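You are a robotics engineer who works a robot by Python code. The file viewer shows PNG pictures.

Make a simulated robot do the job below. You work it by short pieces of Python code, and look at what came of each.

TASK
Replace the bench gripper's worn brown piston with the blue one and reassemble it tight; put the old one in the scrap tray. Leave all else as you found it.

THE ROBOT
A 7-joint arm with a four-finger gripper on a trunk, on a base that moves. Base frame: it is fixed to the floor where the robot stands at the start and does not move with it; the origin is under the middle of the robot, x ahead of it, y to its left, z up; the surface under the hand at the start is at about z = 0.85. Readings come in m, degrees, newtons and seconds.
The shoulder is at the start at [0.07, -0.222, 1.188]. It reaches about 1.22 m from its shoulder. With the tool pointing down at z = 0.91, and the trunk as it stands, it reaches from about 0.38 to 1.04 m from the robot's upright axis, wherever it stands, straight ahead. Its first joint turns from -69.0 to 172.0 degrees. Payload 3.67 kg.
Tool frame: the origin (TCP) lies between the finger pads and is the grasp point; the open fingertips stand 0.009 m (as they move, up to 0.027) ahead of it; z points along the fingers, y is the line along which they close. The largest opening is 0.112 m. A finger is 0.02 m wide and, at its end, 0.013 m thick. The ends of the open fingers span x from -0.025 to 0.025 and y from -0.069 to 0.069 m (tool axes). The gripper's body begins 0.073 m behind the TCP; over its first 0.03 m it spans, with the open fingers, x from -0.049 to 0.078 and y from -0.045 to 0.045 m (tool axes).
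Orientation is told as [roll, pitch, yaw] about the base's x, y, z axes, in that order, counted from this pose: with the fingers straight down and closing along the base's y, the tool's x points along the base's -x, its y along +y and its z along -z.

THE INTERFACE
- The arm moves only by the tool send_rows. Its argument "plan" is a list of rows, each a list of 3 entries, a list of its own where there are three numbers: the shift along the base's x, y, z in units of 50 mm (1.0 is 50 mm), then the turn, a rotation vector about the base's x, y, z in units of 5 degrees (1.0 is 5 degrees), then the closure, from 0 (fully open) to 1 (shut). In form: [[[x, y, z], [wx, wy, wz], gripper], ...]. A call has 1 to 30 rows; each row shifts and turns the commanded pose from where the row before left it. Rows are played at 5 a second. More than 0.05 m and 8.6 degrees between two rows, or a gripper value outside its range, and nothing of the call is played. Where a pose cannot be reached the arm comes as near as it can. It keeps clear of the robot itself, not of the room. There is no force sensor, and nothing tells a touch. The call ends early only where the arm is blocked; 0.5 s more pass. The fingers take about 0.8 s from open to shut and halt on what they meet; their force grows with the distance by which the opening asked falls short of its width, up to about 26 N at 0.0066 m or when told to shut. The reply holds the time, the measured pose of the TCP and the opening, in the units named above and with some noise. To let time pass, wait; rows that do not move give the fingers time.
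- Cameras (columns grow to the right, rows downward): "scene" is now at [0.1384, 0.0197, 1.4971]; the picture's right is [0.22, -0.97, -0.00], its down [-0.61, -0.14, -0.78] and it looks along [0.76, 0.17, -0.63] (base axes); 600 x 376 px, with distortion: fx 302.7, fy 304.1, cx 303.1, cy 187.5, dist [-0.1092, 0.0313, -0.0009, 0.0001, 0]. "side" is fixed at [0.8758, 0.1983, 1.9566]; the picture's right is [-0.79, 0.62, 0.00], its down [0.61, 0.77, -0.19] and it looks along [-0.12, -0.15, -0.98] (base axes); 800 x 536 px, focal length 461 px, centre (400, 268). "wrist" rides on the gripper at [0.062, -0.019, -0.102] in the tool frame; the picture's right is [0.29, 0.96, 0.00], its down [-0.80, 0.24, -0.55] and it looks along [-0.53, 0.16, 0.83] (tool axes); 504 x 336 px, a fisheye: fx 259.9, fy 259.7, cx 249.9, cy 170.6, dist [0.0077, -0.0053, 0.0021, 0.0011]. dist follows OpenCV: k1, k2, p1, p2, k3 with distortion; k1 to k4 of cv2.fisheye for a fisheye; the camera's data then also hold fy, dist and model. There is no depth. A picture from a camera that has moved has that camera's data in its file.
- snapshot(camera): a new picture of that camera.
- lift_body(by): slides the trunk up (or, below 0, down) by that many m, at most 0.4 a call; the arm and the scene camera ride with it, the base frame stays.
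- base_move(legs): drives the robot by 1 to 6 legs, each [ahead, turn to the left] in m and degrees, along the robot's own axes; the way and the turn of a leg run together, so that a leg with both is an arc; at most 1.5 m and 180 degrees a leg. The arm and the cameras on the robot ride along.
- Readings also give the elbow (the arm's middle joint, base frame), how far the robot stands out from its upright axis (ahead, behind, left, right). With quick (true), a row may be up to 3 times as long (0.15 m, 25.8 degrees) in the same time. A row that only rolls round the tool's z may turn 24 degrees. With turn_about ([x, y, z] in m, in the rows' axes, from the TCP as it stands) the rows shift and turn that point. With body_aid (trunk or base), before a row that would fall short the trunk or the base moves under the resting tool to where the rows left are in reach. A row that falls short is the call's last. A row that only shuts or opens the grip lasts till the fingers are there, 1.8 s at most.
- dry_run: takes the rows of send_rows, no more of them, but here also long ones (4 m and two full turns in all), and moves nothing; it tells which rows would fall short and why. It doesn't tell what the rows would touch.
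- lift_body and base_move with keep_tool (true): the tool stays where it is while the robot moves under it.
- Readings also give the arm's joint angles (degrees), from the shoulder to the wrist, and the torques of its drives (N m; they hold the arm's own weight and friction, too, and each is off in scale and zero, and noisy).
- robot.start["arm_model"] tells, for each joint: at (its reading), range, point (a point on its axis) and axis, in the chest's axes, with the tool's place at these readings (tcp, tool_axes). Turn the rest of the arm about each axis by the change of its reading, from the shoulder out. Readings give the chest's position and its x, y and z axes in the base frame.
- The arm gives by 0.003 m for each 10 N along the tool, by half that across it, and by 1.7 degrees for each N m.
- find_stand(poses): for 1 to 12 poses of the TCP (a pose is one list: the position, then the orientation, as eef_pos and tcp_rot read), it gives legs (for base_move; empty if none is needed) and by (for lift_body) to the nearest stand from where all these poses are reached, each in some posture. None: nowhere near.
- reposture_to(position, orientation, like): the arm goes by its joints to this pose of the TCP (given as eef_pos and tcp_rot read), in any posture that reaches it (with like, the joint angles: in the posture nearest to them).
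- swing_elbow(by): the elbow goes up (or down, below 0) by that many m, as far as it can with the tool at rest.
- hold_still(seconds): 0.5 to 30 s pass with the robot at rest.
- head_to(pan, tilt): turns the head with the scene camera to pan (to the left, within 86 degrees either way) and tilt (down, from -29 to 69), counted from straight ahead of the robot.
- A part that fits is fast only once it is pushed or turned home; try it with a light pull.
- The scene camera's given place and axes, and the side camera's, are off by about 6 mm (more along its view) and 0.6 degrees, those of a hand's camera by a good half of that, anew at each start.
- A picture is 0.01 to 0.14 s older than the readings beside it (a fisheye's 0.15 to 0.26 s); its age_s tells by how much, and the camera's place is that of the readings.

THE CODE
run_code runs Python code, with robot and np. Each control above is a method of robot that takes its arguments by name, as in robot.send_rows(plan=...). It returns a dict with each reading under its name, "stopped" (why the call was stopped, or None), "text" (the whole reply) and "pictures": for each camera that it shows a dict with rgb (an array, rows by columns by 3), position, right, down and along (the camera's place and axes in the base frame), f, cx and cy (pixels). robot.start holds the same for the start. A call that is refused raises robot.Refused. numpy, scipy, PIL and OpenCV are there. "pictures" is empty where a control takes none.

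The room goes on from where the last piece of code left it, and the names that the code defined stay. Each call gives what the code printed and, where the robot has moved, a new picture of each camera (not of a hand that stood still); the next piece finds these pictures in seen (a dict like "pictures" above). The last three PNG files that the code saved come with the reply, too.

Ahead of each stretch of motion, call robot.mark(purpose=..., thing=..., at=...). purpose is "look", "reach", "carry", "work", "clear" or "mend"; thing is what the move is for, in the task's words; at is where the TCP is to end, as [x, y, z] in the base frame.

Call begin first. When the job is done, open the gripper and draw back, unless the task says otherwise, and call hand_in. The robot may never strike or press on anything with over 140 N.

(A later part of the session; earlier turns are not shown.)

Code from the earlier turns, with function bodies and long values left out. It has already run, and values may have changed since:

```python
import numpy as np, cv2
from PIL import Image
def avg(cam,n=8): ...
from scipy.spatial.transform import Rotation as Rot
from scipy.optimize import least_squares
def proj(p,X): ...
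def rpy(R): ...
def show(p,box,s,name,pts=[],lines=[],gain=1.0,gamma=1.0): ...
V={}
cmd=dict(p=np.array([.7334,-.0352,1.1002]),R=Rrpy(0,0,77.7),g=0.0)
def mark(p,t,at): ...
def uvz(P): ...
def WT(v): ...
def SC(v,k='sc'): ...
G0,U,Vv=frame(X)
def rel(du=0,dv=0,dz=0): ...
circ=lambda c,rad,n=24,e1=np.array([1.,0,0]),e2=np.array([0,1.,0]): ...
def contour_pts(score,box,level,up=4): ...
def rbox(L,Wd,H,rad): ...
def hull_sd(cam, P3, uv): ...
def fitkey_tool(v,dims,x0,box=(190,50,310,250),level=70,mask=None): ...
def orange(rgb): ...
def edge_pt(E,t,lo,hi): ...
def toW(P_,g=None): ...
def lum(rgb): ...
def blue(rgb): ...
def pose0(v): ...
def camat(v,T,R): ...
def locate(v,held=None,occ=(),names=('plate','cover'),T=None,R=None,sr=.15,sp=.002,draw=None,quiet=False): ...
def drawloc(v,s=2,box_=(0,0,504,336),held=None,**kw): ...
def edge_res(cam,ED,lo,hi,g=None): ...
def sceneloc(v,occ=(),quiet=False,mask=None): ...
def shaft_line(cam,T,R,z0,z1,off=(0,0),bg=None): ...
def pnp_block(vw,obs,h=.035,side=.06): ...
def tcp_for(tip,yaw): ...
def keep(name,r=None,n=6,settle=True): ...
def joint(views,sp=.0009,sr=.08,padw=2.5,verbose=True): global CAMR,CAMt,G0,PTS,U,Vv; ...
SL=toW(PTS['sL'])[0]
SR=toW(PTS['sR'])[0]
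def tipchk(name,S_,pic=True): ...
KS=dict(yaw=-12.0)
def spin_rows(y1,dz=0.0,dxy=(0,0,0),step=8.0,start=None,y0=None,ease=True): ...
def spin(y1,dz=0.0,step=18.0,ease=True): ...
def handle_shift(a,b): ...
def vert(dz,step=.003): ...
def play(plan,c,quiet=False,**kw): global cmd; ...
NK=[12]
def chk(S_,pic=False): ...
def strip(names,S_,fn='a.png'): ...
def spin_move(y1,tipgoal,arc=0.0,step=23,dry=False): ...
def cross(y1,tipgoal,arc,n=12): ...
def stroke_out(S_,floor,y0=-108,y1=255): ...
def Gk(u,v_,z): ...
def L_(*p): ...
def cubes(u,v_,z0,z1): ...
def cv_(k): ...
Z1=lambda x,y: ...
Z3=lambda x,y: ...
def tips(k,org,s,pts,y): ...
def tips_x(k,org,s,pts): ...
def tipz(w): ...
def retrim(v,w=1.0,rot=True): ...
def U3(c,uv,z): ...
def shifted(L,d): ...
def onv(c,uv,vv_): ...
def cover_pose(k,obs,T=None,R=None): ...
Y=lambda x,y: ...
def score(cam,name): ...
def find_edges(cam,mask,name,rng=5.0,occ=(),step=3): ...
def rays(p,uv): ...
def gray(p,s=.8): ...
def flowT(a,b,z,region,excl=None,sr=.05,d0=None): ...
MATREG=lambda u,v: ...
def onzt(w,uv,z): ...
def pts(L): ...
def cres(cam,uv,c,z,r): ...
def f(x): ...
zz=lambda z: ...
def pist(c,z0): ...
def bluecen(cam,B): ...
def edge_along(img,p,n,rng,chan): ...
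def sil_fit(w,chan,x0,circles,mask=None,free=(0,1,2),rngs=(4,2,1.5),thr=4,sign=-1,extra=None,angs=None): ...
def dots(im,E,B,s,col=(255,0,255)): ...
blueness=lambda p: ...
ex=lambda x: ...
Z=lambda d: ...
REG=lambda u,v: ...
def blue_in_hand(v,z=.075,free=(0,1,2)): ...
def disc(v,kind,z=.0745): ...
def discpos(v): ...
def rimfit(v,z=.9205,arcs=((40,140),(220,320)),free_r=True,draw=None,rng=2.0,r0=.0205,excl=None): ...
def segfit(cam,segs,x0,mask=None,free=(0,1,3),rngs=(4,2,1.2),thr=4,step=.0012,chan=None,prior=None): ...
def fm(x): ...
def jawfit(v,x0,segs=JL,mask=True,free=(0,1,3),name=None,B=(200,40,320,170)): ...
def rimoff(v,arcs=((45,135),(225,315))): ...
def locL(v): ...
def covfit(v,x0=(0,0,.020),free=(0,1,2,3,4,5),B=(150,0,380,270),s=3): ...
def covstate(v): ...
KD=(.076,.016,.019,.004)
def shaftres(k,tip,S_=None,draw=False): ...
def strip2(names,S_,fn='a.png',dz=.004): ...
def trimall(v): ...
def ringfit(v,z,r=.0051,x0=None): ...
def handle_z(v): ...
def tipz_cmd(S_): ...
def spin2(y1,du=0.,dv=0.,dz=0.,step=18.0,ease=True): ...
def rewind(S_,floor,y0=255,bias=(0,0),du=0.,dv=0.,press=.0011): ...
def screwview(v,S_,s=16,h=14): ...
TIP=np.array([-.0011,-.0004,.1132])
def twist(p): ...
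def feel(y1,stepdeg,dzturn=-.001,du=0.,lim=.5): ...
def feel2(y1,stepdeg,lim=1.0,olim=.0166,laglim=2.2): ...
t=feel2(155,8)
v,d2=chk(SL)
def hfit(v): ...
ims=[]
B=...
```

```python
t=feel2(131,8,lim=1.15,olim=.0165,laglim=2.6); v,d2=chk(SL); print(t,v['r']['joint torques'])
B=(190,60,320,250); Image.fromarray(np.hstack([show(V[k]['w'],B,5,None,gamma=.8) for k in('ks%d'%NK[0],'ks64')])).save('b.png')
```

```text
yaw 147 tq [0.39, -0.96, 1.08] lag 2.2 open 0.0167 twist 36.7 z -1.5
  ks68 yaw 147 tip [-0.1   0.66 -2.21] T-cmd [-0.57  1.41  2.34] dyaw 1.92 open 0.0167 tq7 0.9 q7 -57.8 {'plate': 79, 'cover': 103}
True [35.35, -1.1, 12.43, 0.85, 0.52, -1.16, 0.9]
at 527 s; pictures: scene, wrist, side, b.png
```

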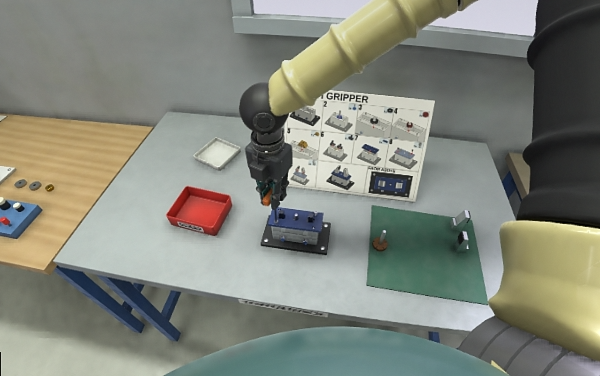

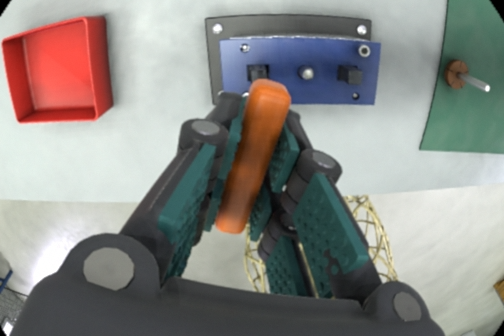

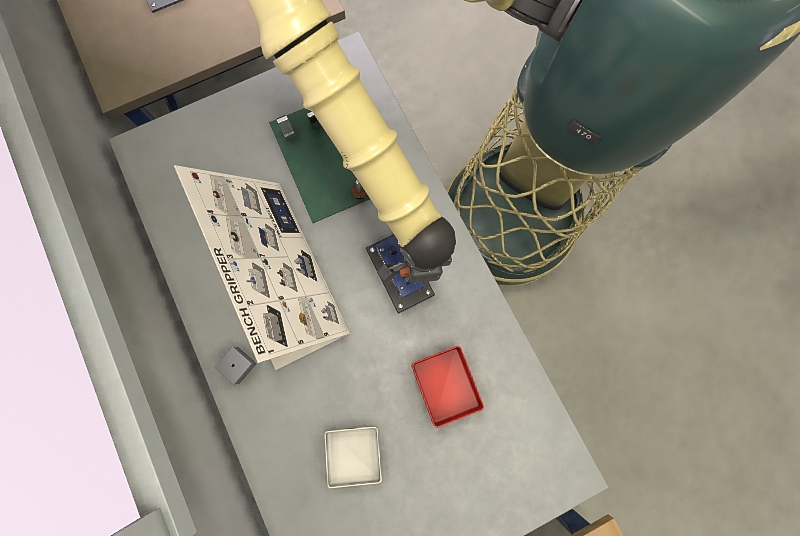

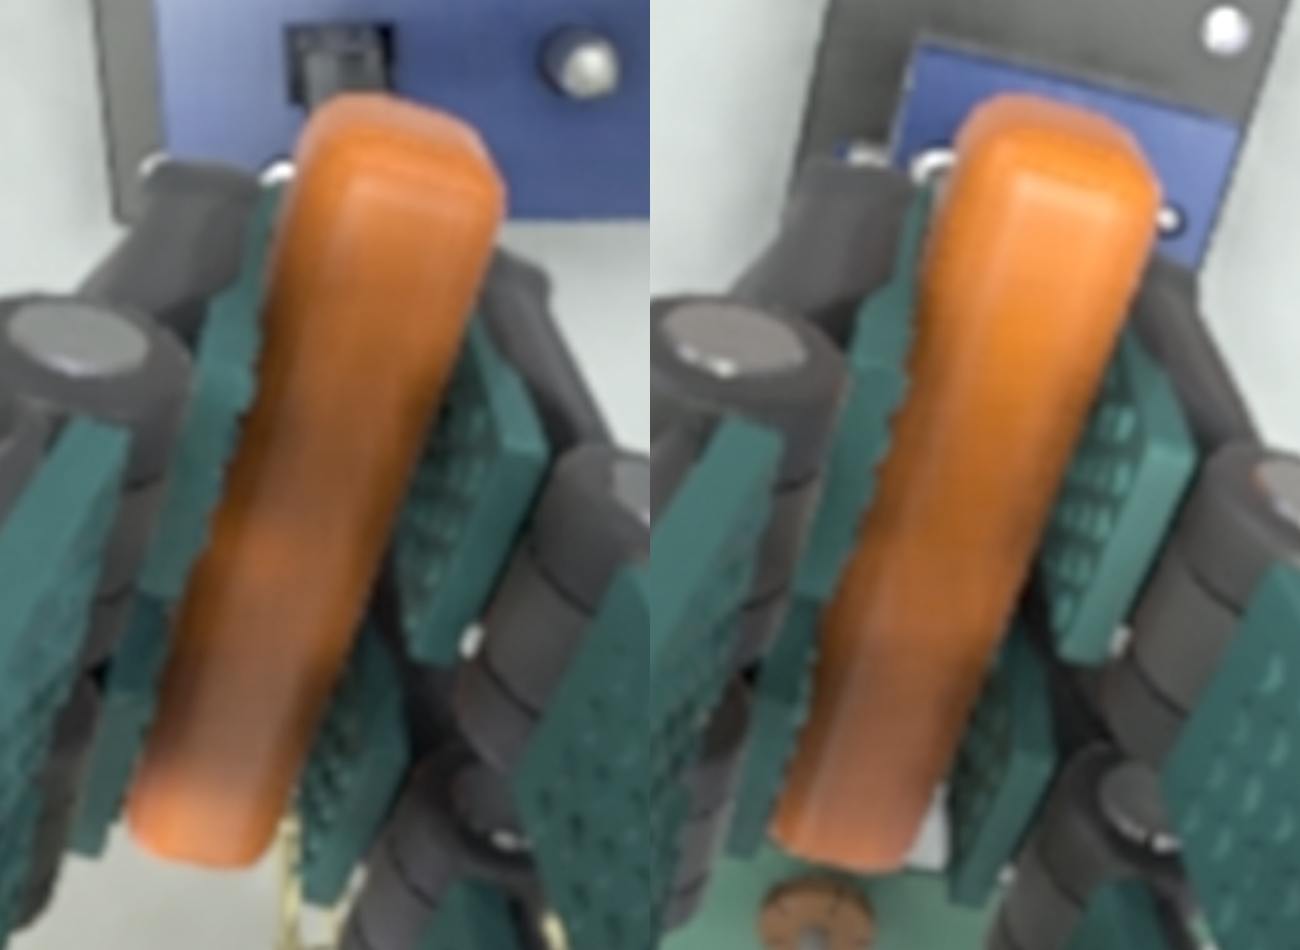

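```python
import inspect
for i in list(range(1,69)):
    k='ks%d'%i
    if k not in V: continue
    v=V[k]; t=v['T']+v['R']@TIP
    S=SL if np.linalg.norm(t-SL)<np.linalg.norm(t-SR) else SR
    c=v['cmd']; tc=c['p']+c['R']@TIP
    print(k,'L' if S is SL else 'R','yaw %.0f'%rpy(v['R'])[2],'tip',np.round((uvz(t)-uvz(S))*1e3,1),'cmdtip',np.round((uvz(tc)-uvz(S))*1e3,1),'open',v['r']['opening'],'tq7',v['r']['joint torques'][6],'q7',v['r']['joint angles'][6], 't',v['r'].get('time'))
```

```text
ks1 L yaw -14 tip [-1.2 -0.1  7.9] cmdtip [-0.1  2.7  7.6] open 0.0154 tq7 -0.01 q7 62.9 t None
ks2 L yaw -12 tip [0.3 2.9 1.9] cmdtip [1.8 5.1 2.6] open 0.0154 tq7 -0.18 q7 62.9 t None
ks3 L yaw -12 tip [-0.1  3.3 -2.4] cmdtip [ 0.   3.2 -2.2] open 0.0154 tq7 0.13 q7 63.0 t None
ks4 L yaw -12 tip [-0.1  3.4 -4.6] cmdtip [ 0.   3.2 -5.2] open 0.0154 tq7 0.23 q7 63.1 t None
ks5 L yaw 28 tip [ 2.3  2.5 -4.2] cmdtip [ 2.1  2.4 -5.2] open 0.0154 tq7 -0.02 q7 38.3 t None
ks6 L yaw 128 tip [ 2.1 -2.2 -4.8] cmdtip [ 2.  -2.5 -4.7] open 0.0155 tq7 0.05 q7 -40.8 t None
ks7 L yaw -105 tip [-2.7  0.  -3.9] cmdtip [-3.2 -0.1 -5.5] open 0.0155 tq7 -0.11 q7 -162.9 t None
ks8 L yaw -105 tip [-2.6  0.2  3.2] cmdtip [-3.2 -0.1  4. ] open 0.0155 tq7 -0.16 q7 -163.0 t None
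ks9 L yaw -108 tip [-3.1  1.   3.4] cmdtip [-3.2 -0.3  4. ] open 0.0158 tq7 0.03 q7 117.8 t None
ks10 L yaw -108 tip [-2.8 -0.7 -4.1] cmdtip [-3.3 -1.6 -4.4] open 0.0152 tq7 0.01 q7 117.6 t None
ks11 L yaw -104 tip [-2.6 -0.5 -2.7] cmdtip [-3.3 -1.4 -4.1] open 0.0156 tq7 -0.27 q7 -162.5 t None
ks12 L yaw -105 tip [-3.6 -0.8  4.9] cmdtip [-3.3 -1.4  5.4] open 0.015 tq7 -0.06 q7 -162.8 t None
ks13 L yaw -108 tip [-2.5 -1.3  5.1] cmdtip [-3.3 -1.6  5.4] open 0.0157 tq7 -0.09 q7 117.5 t None
ks14 L yaw -108 tip [-3.2 -0.7 -3.3] cmdtip [-3.9 -0.6 -3.2] open 0.0151 tq7 -0.08 q7 116.9 t None
ks15 L yaw -104 tip [-2.2  0.1 -2. ] cmdtip [-3.9 -0.4 -2.8] open 0.0154 tq7 -0.04 q7 -163.0 t None
ks16 L yaw -108 tip [-3.9 -0.4  4.9] cmdtip [-3.9 -0.6  6.2] open 0.0155 tq7 -0.07 q7 116.0 t None
ks17 L yaw -108 tip [-2.4 -0.3 -1.8] cmdtip [-3.2 -0.5 -1.5] open 0.0155 tq7 0.12 q7 115.8 t None
ks18 L yaw -104 tip [-2.5  0.  -0.7] cmdtip [-3.2 -0.3 -1.1] open 0.0155 tq7 -0.06 q7 -163.3 t None
ks19 L yaw -105 tip [-2.7 -0.   6.6] cmdtip [-3.2 -0.3  7.9] open 0.0155 tq7 -0.09 q7 -163.2 t None
ks20 L yaw -108 tip [-3.  -0.6  6.7] cmdtip [-3.2 -0.5  7.9] open 0.0155 tq7 -0.17 q7 115.6 t None
ks21 L yaw -108 tip [-2.5 -0.3 -0.8] cmdtip [-3.4 -0.2 -0.3] open 0.0155 tq7 0.0 q7 115.2 t None
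ks22 L yaw -104 tip [-3.4  0.4 -0.7] cmdtip [-3.4  0.   0.1] open 0.0155 tq7 0.14 q7 -163.3 t None
ks23 L yaw -105 tip [-2.7  0.3  7. ] cmdtip [-3.4  0.   9.1] open 0.0155 tq7 -0.26 q7 -163.2 t None
ks24 L yaw -105 tip [-2.6  0.2  6.9] cmdtip [-2.6  0.   7.6] open 0.0155 tq7 -0.23 q7 -163.2 t None
ks25 R yaw -107 tip [-3.4  0.   3.7] cmdtip [-3.2 -0.3  4.8] open 0.0155 tq7 -0.11 q7 121.2 t None
ks26 R yaw -107 tip [-4.3 -0.3 -3.1] cmdtip [-2.9 -0.6 -4.3] open 0.0155 tq7 -0.17 q7 121.1 t None
ks27 R yaw -78 tip [-3.6  1.4 -4.8] cmdtip [-2.7  1.  -4.3] open 0.015 tq7 -0.08 q7 103.2 t None
ks28 R yaw -48 tip [-2.3  2.9 -4.2] cmdtip [-1.6  2.3 -4.3] open 0.015 tq7 -0.21 q7 85.9 t None
ks29 R yaw -105 tip [-3.8 -0.4 -4.7] cmdtip [-3.  -0.4 -4.3] open 0.0157 tq7 0.01 q7 -172.0 t None
ks30 R yaw -108 tip [-3.7  0.5  5.1] cmdtip [-2.9 -0.6  6.2] open 0.0157 tq7 -0.18 q7 120.4 t None
ks31 R yaw -108 tip [-3.4 -0.5 -4.5] cmdtip [-2.4 -1.4 -4.9] open 0.0157 tq7 0.01 q7 120.4 t None
ks32 R yaw -105 tip [-3.6 -0.2 -3.7] cmdtip [-2.4 -1.2 -4.7] open 0.0157 tq7 -0.19 q7 -172.2 t None
ks33 R yaw -108 tip [-3.6 -0.9  4.9] cmdtip [-2.4 -1.4  5.8] open 0.0157 tq7 -0.12 q7 119.5 t None
ks34 R yaw -108 tip [-3.4 -0.4 -3.4] cmdtip [-2.  -0.7 -4.2] open 0.0157 tq7 0.0 q7 119.5 t None
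ks35 R yaw -105 tip [-3.6 -0.3 -2.8] cmdtip [-2.  -0.5 -4. ] open 0.0157 tq7 -0.01 q7 -172.1 t None
ks36 R yaw -105 tip [-2.9 -0.2  5.5] cmdtip [-2.  -0.5  6.5] open 0.0157 tq7 0.13 q7 -172.2 t None
ks37 R yaw -111 tip [-2.9 -0.6  5. ] cmdtip [-2.  -0.9  6.5] open 0.0157 tq7 0.08 q7 123.0 t None
ks38 R yaw -111 tip [-3.6 -0.4 -2.7] cmdtip [-2.2 -0.7 -2.7] open 0.0157 tq7 -0.13 q7 122.7 t None
ks39 R yaw -108 tip [-3.5 -0.2 -1.6] cmdtip [-2.2 -0.5 -2.5] open 0.0157 tq7 -0.03 q7 -168.6 t None
ks40 R yaw -111 tip [-2.2 -0.3  6.7] cmdtip [-2.2 -0.7  8. ] open 0.0157 tq7 -0.18 q7 122.2 t None
ks41 R yaw -112 tip [-3.7 -0.4 -1.6] cmdtip [-3.1 -0.9 -1.7] open 0.0157 tq7 0.13 q7 122.4 t None
ks42 R yaw 71 tip [ 2.7  0.6 -0.9] cmdtip [ 3.2  0.  -1.5] open 0.0157 tq7 -0.11 q7 3.8 t None
ks43 R yaw 70 tip [ 2.5 -0.2  7.4] cmdtip [3.2 0.  9. ] open 0.0157 tq7 0.05 q7 3.0 t None
ks44 R yaw 70 tip [ 2.6  0.7 -1. ] cmdtip [ 3.9  0.6 -0.7] open 0.0152 tq7 0.01 q7 3.6 t None
ks45 R yaw -109 tip [-3.8 -0.1 -1.5] cmdtip [-2.4 -0.1 -0.7] open 0.0155 tq7 0.08 q7 -168.4 t None
ks46 L yaw 161 tip [-0.7  0.5 15.9] cmdtip [ 0.3 -2.3 14.6] open 0.0158 tq7 -0.16 q7 -74.2 t None
ks47 L yaw -109 tip [-0.2 -3.8  8.9] cmdtip [-2.3 -0.3  8.1] open 0.0158 tq7 -0.09 q7 -159.0 t None
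ks48 L yaw -109 tip [-1.  -1.5  7.7] cmdtip [-1.7 -0.2  7.6] open 0.0158 tq7 -0.07 q7 -159.8 t None
ks49 L yaw -109 tip [-1.8 -0.6  6.9] cmdtip [-1.7 -0.2  7.1] open 0.0158 tq7 -0.04 q7 -158.9 t None
ks50 L yaw -109 tip [-2.  -0.   0.8] cmdtip [-1.7  0.3 -1.1] open 0.0158 tq7 0.16 q7 -158.8 t None
ks51 L yaw -149 tip [-1.2 -1.3  0.3] cmdtip [-1.2 -0.7 -1.1] open 0.0158 tq7 -0.07 q7 -119.8 t None
ks52 L yaw -108 tip [-0.2  0.2 -0.2] cmdtip [-1.7  0.3 -1.7] open 0.0158 tq7 0.02 q7 115.8 t None
ks53 L yaw -105 tip [-2.2 -0.   7.5] cmdtip [-1.7  0.4  6.7] open 0.0158 tq7 0.13 q7 -162.4 t None
ks54 L yaw -105 tip [-0.4  0.1  0.1] cmdtip [-0.4  0.3 -2.9] open 0.0158 tq7 -0.26 q7 -162.0 t None
ks55 L yaw -108 tip [ 0.9  0.4 -1.4] cmdtip [-0.4  0.3 -3.9] open 0.0158 tq7 -0.08 q7 120.2 t None
ks56 L yaw -105 tip [-0.6  0.1  6.5] cmdtip [0.4 0.3 5.7] open 0.0158 tq7 0.15 q7 -161.7 t None
ks57 L yaw -105 tip [ 0.6  0.4 -1.3] cmdtip [ 1.   0.2 -3. ] open 0.0158 tq7 -0.2 q7 -161.5 t None
ks58 L yaw -108 tip [-0.3  0.4 -2. ] cmdtip [-0.2  0.2 -4. ] open 0.0158 tq7 0.03 q7 125.3 t None
ks59 L yaw -105 tip [-1.9  0.3  6.4] cmdtip [0.6 0.2 4.7] open 0.0158 tq7 0.01 q7 -161.9 t None
ks60 L yaw -105 tip [-0.5  0.1 -1.5] cmdtip [ 1.9  0.  -4.9] open 0.0158 tq7 0.04 q7 -161.1 t None
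ks61 L yaw 45 tip [ 2.2 -0.2 -1.8] cmdtip [ 2.6  0.2 -5.5] open 0.0158 tq7 0.02 q7 34.1 t None
ks62 L yaw -108 tip [ 1.2  0.1 -2.3] cmdtip [ 1.1 -0.  -6. ] open 0.0158 tq7 -0.15 q7 130.8 t None
ks63 L yaw -108 tip [ 1.   0.1 -2.6] cmdtip [ 1.1 -0.  -7.5] open 0.0158 tq7 0.12 q7 130.8 t None
ks64 L yaw -105 tip [-0.4 -0.   4.9] cmdtip [ 0.4 -0.   4.4] open 0.0158 tq7 0.02 q7 -161.2 t None
ks65 L yaw -105 tip [ 0.7 -0.1 -1.9] cmdtip [ 0.8  0.  -4.4] open 0.0158 tq7 0.03 q7 -160.5 t None
ks66 L yaw -164 tip [ 0.5  0.9 -2.6] cmdtip [ 0.6  0.  -4.6] open 0.0158 tq7 0.33 q7 -103.2 t None
ks67 L yaw 157 tip [-0.4  0.9 -2.2] cmdtip [ 0.6  0.  -4.6] open 0.016 tq7 0.69 q7 -65.3 t None
ks68 L yaw 149 tip [-0.1  0.7 -2.2] cmdtip [ 0.6  0.  -4.6] open 0.0167 tq7 0.9 q7 -57.8 t None
at 527 s; pictures: none, as the robot has not moved
```

```python
mark('work','left cover screw',rel(dz=.012))
spin2(150,dz=.0015,ease=False)
vert(.0095,.004)
goal=SR+U*.0003+np.array([0,0,.008])
mark('reach','right cover screw',tcp_for(goal,251))
cross(251,goal,.013)
v,d=chk(SR)
print(v['r']['eef_pos'],v['r']['tcp_rot'],v['r']['joint torques'])
print('ring',ringfit(v,TIP[2]-.0044,x0=TIP[0]))
strip2(['ks%d'%NK[0],'ks48','ks49','ks25'],SR)
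```

```text
ks69 yaw 251 tip [-0.18  0.41  7.65] T-cmd [-0.6   0.4  -0.35] dyaw -0.30 open 0.0155 tq7 -0.22 q7 -166.2 {'plate': 56, 'cover': 53}
[0.7519, -0.0175, 1.0555] [0.5, 0.3, -109.3] [33.63, -9.66, 15.78, 2.34, -0.35, -0.55, -0.22]
ring None
at 532 s; pictures: scene, wrist, side, a.png
```

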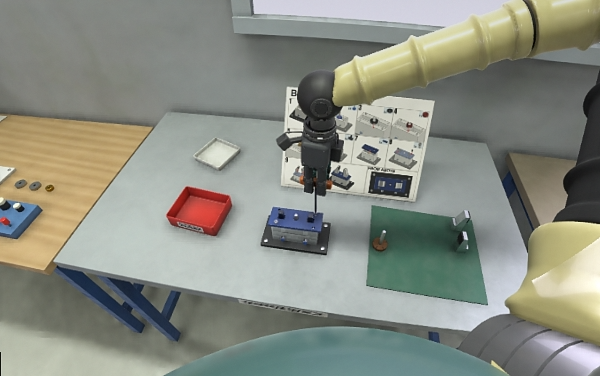

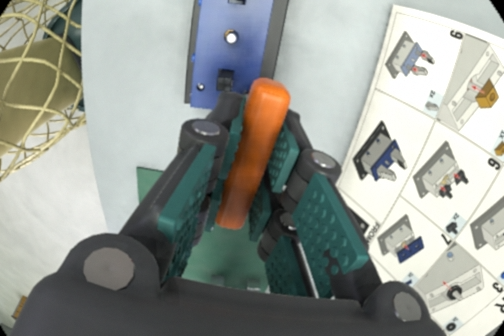

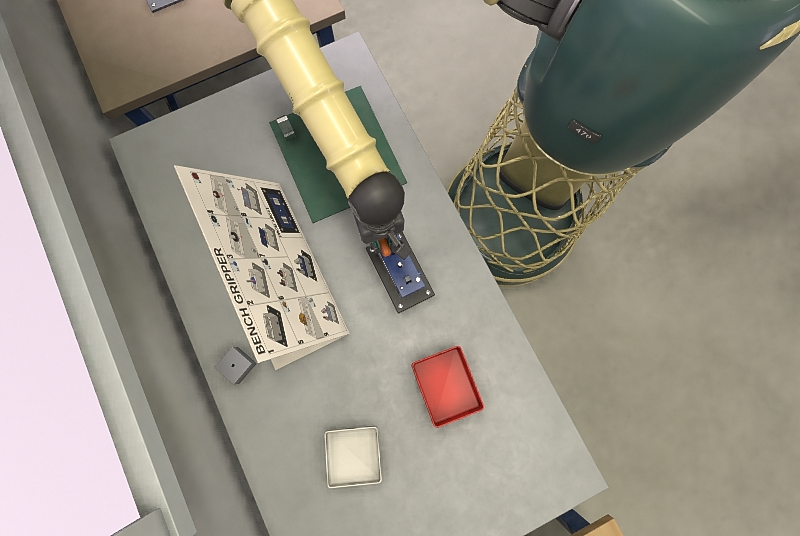

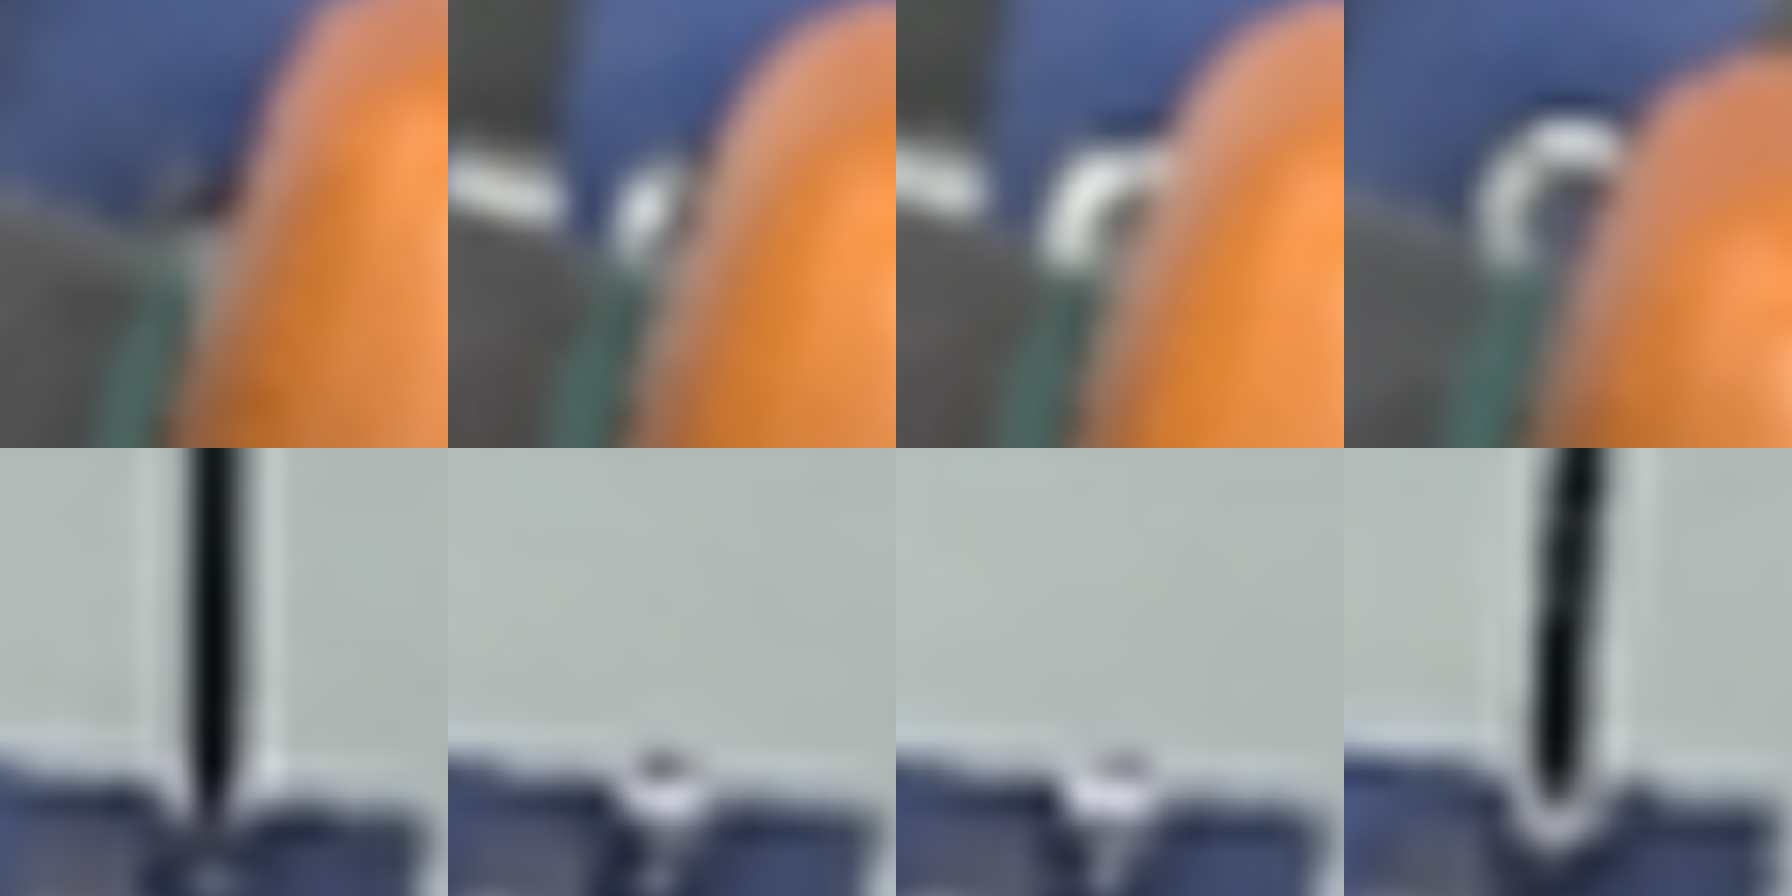

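```python
cols=[]
for k,S in (('ks69',SR),('ks49',SL),('ks40',SR),('ks64',SL)):
    v=V[k]; cam=camat(v,v['T'],v['R'])
    th=np.linspace(0,2*np.pi,24,endpoint=False)
    zz=.004 if k!='ks64' else 0
    P=S+np.c_[.0051*np.cos(th),.0051*np.sin(th),np.full(24,zz)]
    print(k,'ring px',np.round(proj(cam,S+[0,0,zz]),1),'tip px',np.round(proj(cam,v['T']+v['R']@TIP),1),{a:np.round(b,2) for a,b in [('rpy',rpy(v['R']))]},v['r']['tcp_rot'],np.round((uvz(v['T'])-uvz(np.array(v['r']['eef_pos'])))*1e3,2))
    im=show(cam,(205,60,275,130),7,None,gamma=.7)
    im=np.ascontiguousarray(im)
    im2=im.copy()
    for p in proj(cam,P):
        cv2.circle(im2,(int((p[0]-205+.5)*7),int((p[1]-60+.5)*7)),1,(255,0,0),-1)
    cols.append(np.vstack([im,im2]))
Image.fromarray(np.hstack(cols)).save('a.png')
cols=[]
for k in ('ks69','ks40','ks25'):
    c_=SC(V[k]); s_=np.round(proj(c_,SR)[0]).astype(int)
    cols.append(show(c_,(s_[0]-20,s_[1]-20,s_[0]+20,s_[1]+20),15,None))
Image.fromarray(np.hstack(cols)).save('b.png')
```

```text
ks69 ring px [[246.7  95.7]] tip px [[247.1  97.2]] {'rpy': array([   0.01,    0.06, -109.3 ])} [0.5, 0.3, -109.3] [ 0.12  1.22 -1.09]
ks49 ring px [[248.2  94.3]] tip px [[247.1  97.2]] {'rpy': array([  -0.07,   -0.16, -109.05])} [0.2, 0.2, -109.1] [ 0.42  1.78 -0.61]
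ks40 ring px [[247.8  93.9]] tip px [[247.1  97.2]] {'rpy': array([   0.07,    0.22, -111.31])} [0.0, 0.3, -111.3] [ 0.31 -0.04 -1.16]
ks64 ring px [[247.4  95.1]] tip px [[247.1  97.2]] {'rpy': array([   0.19,    0.14, -105.26])} [0.3, 0.4, -105.2] [-0.38  1.43  0.25]
at 532 s; pictures: a.png, b.png
```

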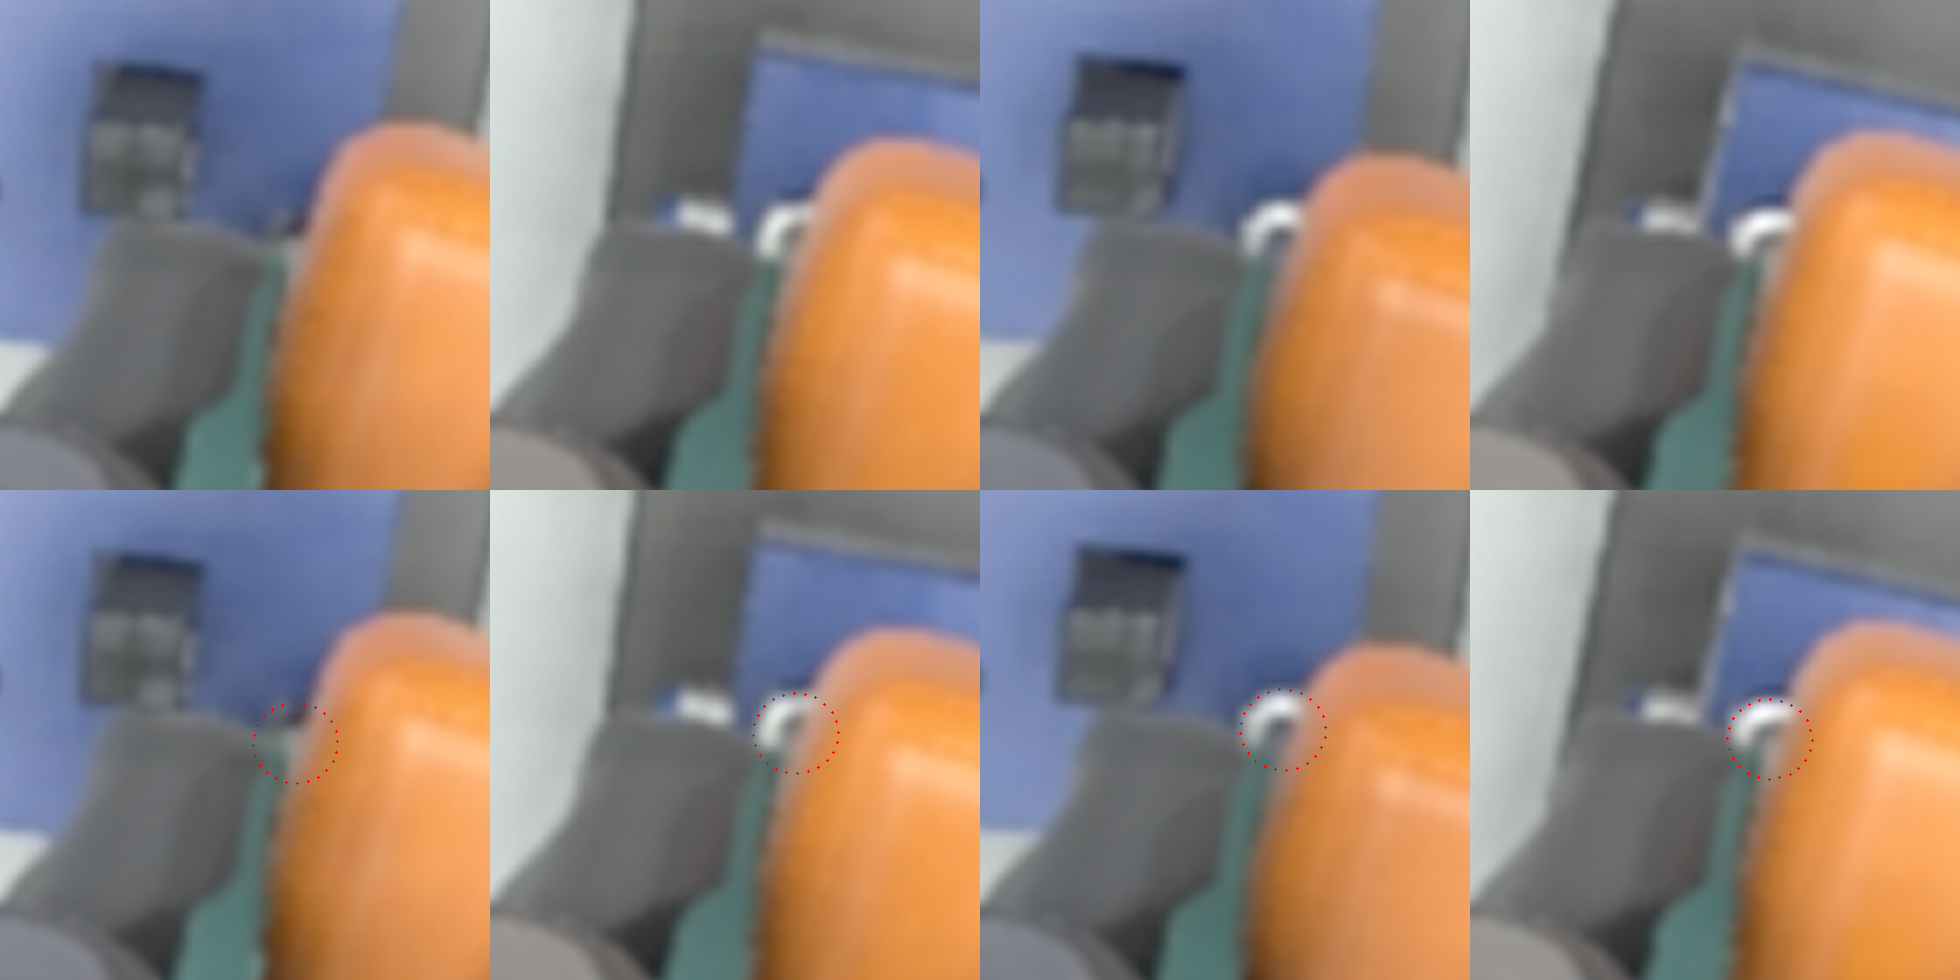

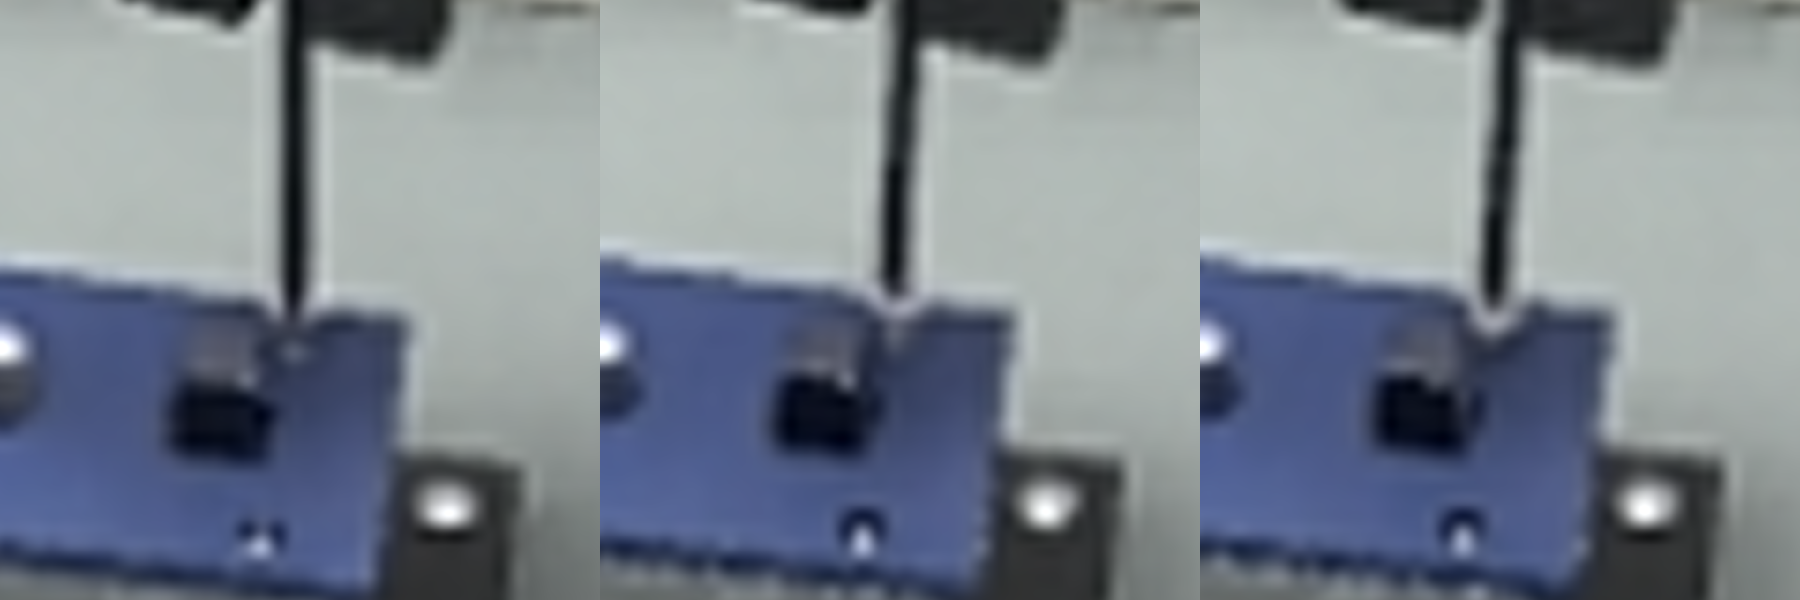

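```python
ks=['c17','k7','ks46','ks52','ks60','ks68','ks69']
cols=[];c2=[]
for k in ks:
    c_=SC(V[k]); s_=np.round(proj(c_,SR)[0]).astype(int)
    a=show(c_,(s_[0]-10,s_[1]-12,s_[0]+10,s_[1]+8),14,None)
    d_=SC(V[k],'sd'); s_=np.round(proj(d_,SR)[0]).astype(int)
    b=show(d_,(s_[0]-10,s_[1]-10,s_[0]+10,s_[1]+10),14,None)
    cols.append(np.vstack([a,b]))
Image.fromarray(np.hstack(cols)).save('a.png')
cols=[]
for k in ['c15','c16','c17','ks46','ks61','ks67']:
    v=V[k]
    if 'T' not in v: print(k,'noT'); continue
    cam=camat(v,v['T'],v['R']); p=proj(cam,SR+[0,0,.004])[0]; print(k,np.round(p,1))
    s_=np.round(p).astype(int)
    if 20<s_[0]<484 and 20<s_[1]<316: cols.append(show(cam,(s_[0]-20,s_[1]-20,s_[0]+20,s_[1]+20),8,None,gamma=.8))
if cols: Image.fromarray(np.hstack(cols)).save('b.png')
```

```text
c15 [231.6  48.1]
c16 [229.8  46.3]
c17 [234.   44.9]
ks46 [359.9  70.9]
ks61 [156.9   4.3]
ks67 [366.8  67.8]
at 532 s; pictures: a.png, b.png
```

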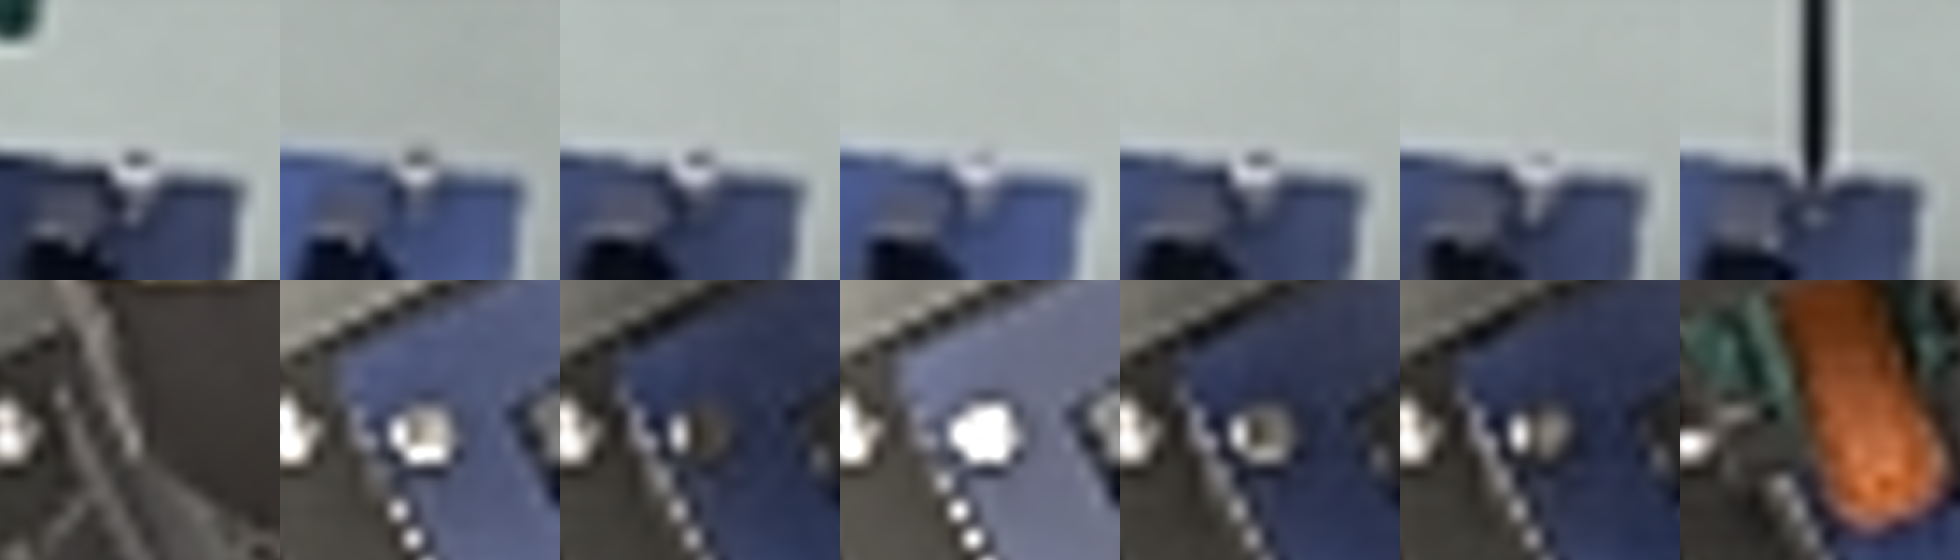

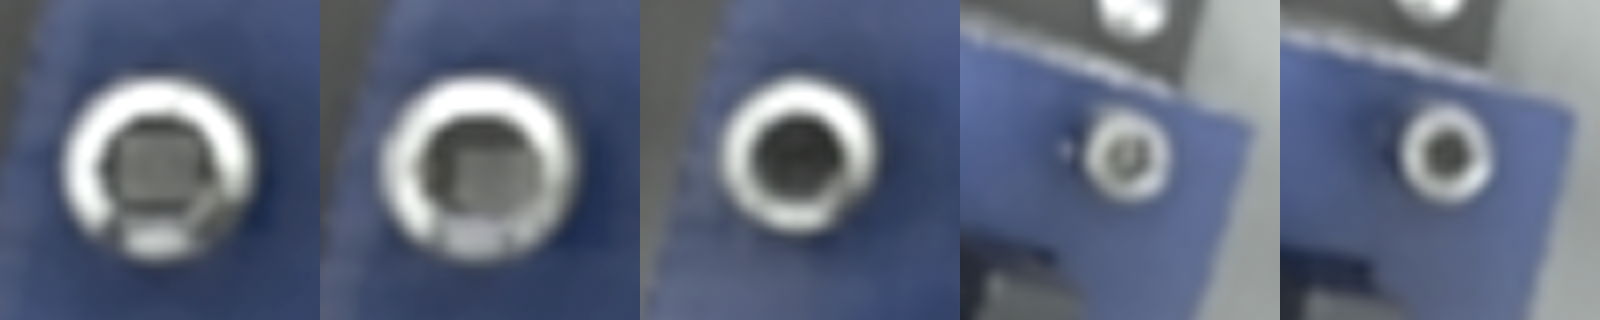

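```python
for k in ['k7','ks47','ks49','ks53','ks56','ks59','ks64','ks65','ks68','ks69']:
    print(k,np.round(handle_z(V[k]),2),V[k]['r']['opening'])
w=avg('wrist',24); s=avg('scene',24)
a=w['rgb'][80:112,228:260].astype(float)
a=np.clip((a-50)/(140-50),0,1)*255
A=cv2.resize(a.astype(np.uint8),None,fx=24,fy=24,interpolation=cv2.INTER_CUBIC)
c_=SC(V['ks69']); s_=np.round(proj(c_,SR)[0]).astype(int)
b=s['rgb'][s_[1]-10:s_[1]+6,s_[0]-8:s_[0]+8].astype(float); b=np.clip(b/200,0,1)**.7*255
B=cv2.resize(b.astype(np.uint8),None,fx=48,fy=48,interpolation=cv2.INTER_CUBIC)
Image.fromarray(np.hstack([A,B])).save('a.png')
```

```text
k7 [ 80.   232.25] 0.0158
ks47 [ 80.25 233.  ] 0.0158
ks49 [ 80.25 233.25] 0.0158
ks53 [ 80.  233.5] 0.0158
ks56 [ 79.5  234.25] 0.0158
ks59 [ 79.5 233.5] 0.0158
ks64 [ 79.25 233.5 ] 0.0158
ks65 [ 79.25 233.5 ] 0.0158
ks68 [ 78.25 249.5 ] 0.0167
ks69 [ 77.25 228.5 ] 0.0155
at 532 s; pictures: a.png
```

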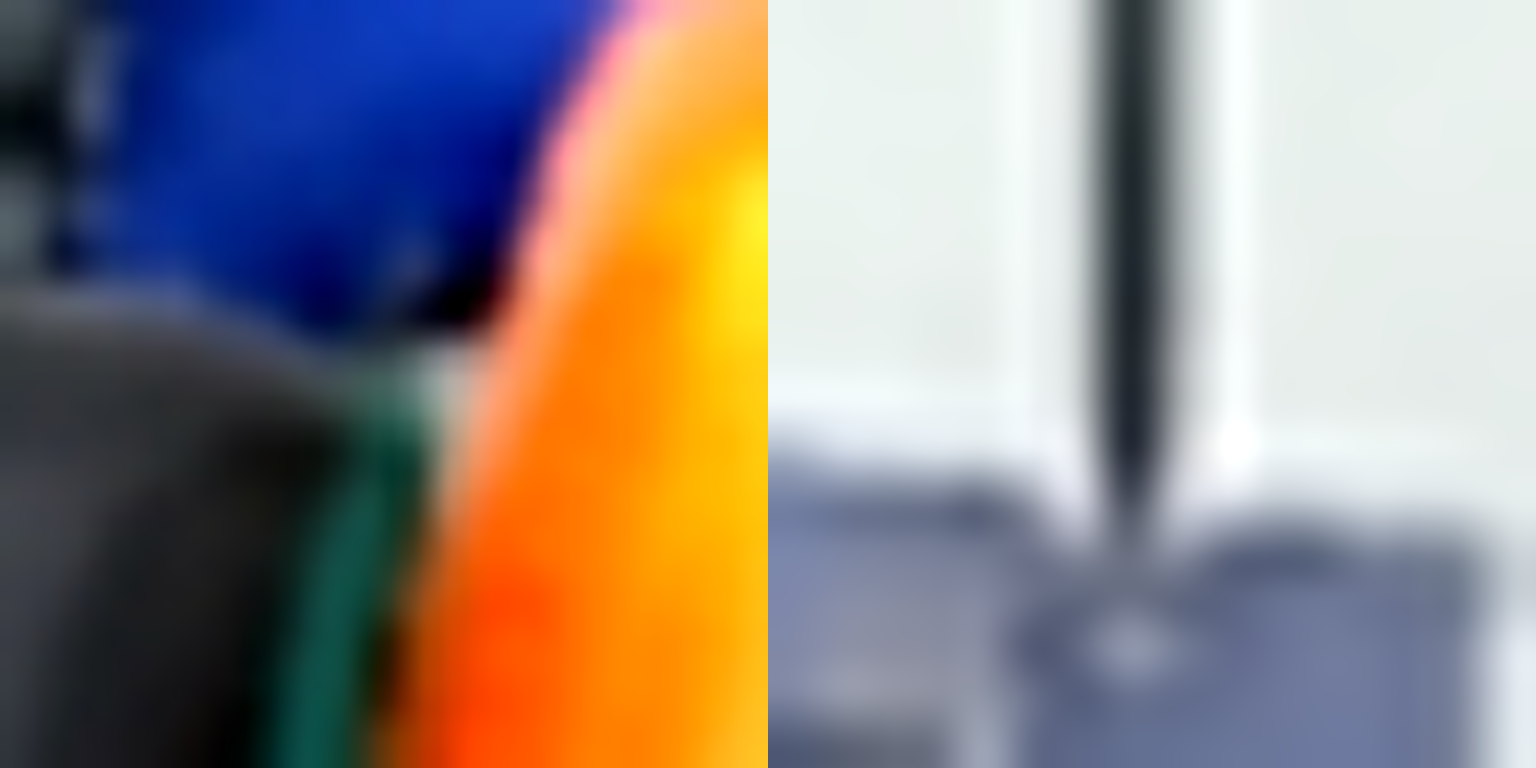

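```python
print(KD)
X={}
for k in ['k7','ks49','ks59','ks64','ks69']:
    print(k,end=' '); X[k]=fitkey_tool(V[k],KD,np.array([0.,0,.0,0,0,0]),box=(190,40,320,250))
for k in ['ks49','ks64','ks69']:
    try: shaftres(k,TIP)
    except Exception as e: print(k,e)
Image.fromarray(np.hstack([show(WT(V[k]),(170,60,340,260),4,None) for k in ['ks64','ks69']])).save('a.png')
print(V['ks69']['r']['joint torques'],V['ks49']['r']['joint torques'],V['ks40']['r']['joint torques'],V['ks36']['r']['joint torques'])
```

```text
(0.076, 0.016, 0.019, 0.004)
k7 (0.076, 0.016, 0.019, 0.004) [0.0412 1.0915 6.5678] [-4.4947 -1.7626 -0.7023] 2.006808236658752
ks49 (0.076, 0.016, 0.019, 0.004) [-0.0793  1.1457  6.4366] [-4.5557 -2.3839 -0.6353] 1.38640088549865
ks59 (0.076, 0.016, 0.019, 0.004) [0.2109 1.1739 6.1292] [-4.5486 -2.9099 -0.6883] 1.582152355386798
ks64 (0.076, 0.016, 0.019, 0.004) [0.3408 1.0895 6.4033] [-4.5724 -3.8039 -0.5109] 1.3334268576138764
ks69 (0.076, 0.016, 0.019, 0.004) [0.2193 1.1099 9.827 ] [-4.3378 -3.1603 -0.7107] 1.4913589672521859
ks49 yaw -109 right in tool [-0.96  0.29  0.01] res mm by depth [(48, np.float64(1.9)), (55, np.float64(-1.1)), (63, np.float64(-0.1)), (71, np.float64(-1.4)), (78, np.float64(-1.5)), (86, np.float64(-0.7)), (94, np.float64(-0.5))] med -0.62
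ks64 yaw -105 right in tool [-0.98  0.22  0.  ] res mm by depth [(47, np.float64(6.6)), (54, np.float64(0.2)), (62, np.float64(0.6)), (70, np.float64(0.2)), (78, np.float64(1.1)), (85, np.float64(1.6)), (94, np.float64(1.2))] med 1.0
ks69 yaw -109 right in tool [-0.96  0.29  0.  ] res mm by depth [(48, np.float64(-0.4)), (55, np.float64(-1.7)), (62, np.float64(-1.5)), (70, np.float64(-1.2)), (78, np.float64(-1.1)), (86, np.float64(-0.9)), (94, np.float64(-0.7))] med -1.1
[33.63, -9.66, 15.78, 2.34, -0.35, -0.55, -0.22] [36.44, -2.88, 15.39, -1.7, -0.45, -0.89, -0.04] [31.27, 4.82, -1.68, -3.73, -0.37, -0.44, -0.18] [32.0, -10.6, 16.08, 0.87, -0.38, -0.42, 0.13]
at 532 s; pictures: a.png
```

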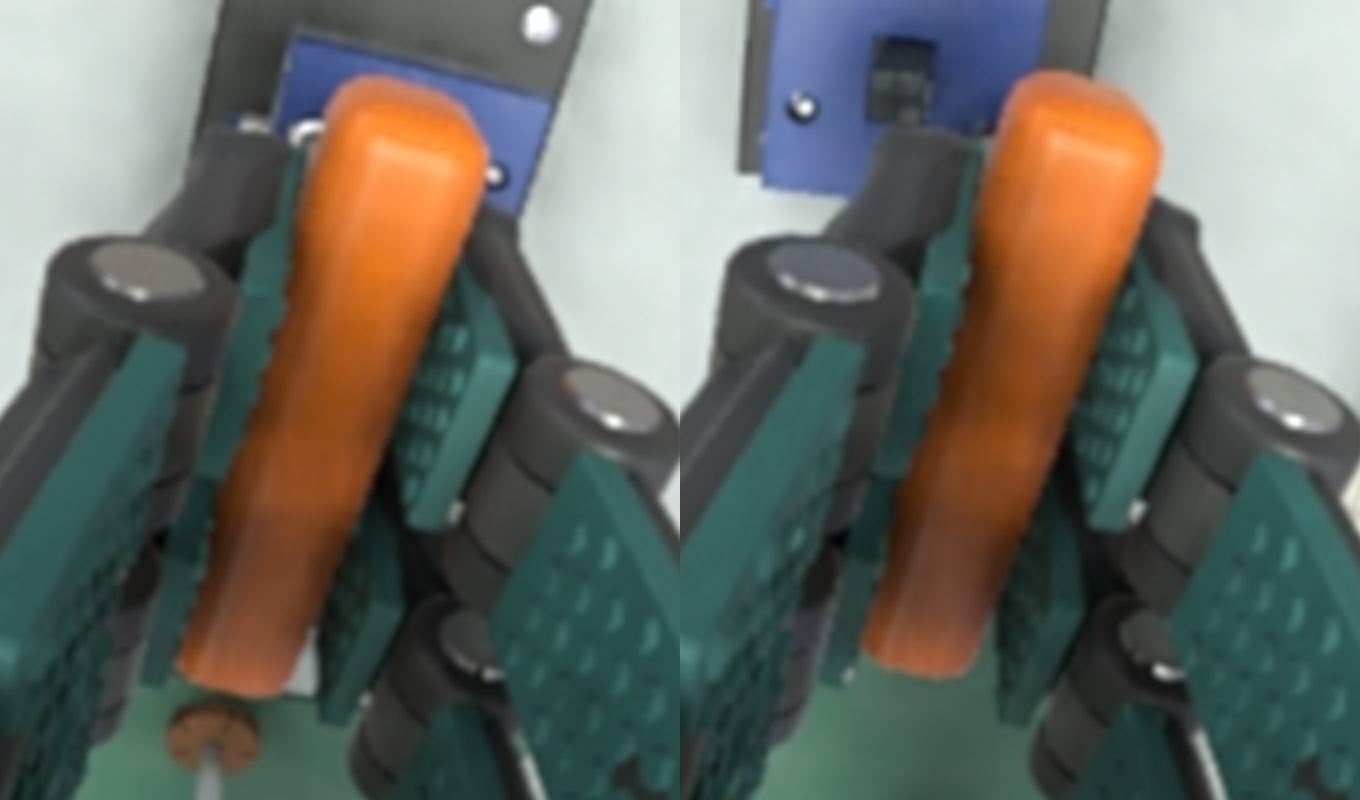

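```python
strip2(['ks69','ks36','ks35','ks39','ks45'],SR)
```

```text
at 532 s; pictures: none, as the robot has not moved
```

View a.png

```text
The path a.png is not an absolute path, it should start with `/`. Maybe you meant /a.png?
```

```python
cols=[]
for k in ['ks69','ks36','ks35','ks39','ks45']:
    v=V[k]; cam=camat(v,v['T'],v['R']); c_=SC(v); s_=np.round(proj(c_,SR)[0]).astype(int)
    cols.append(np.vstack([show(cam,(234,80,262,108),14,None,gamma=.8),show(c_,(s_[0]-7,s_[1]-10,s_[0]+7,s_[1]+4),28,None)]))
Image.fromarray(np.hstack(cols)).save('c.png')
```

```text
at 532 s; pictures: c.png
```

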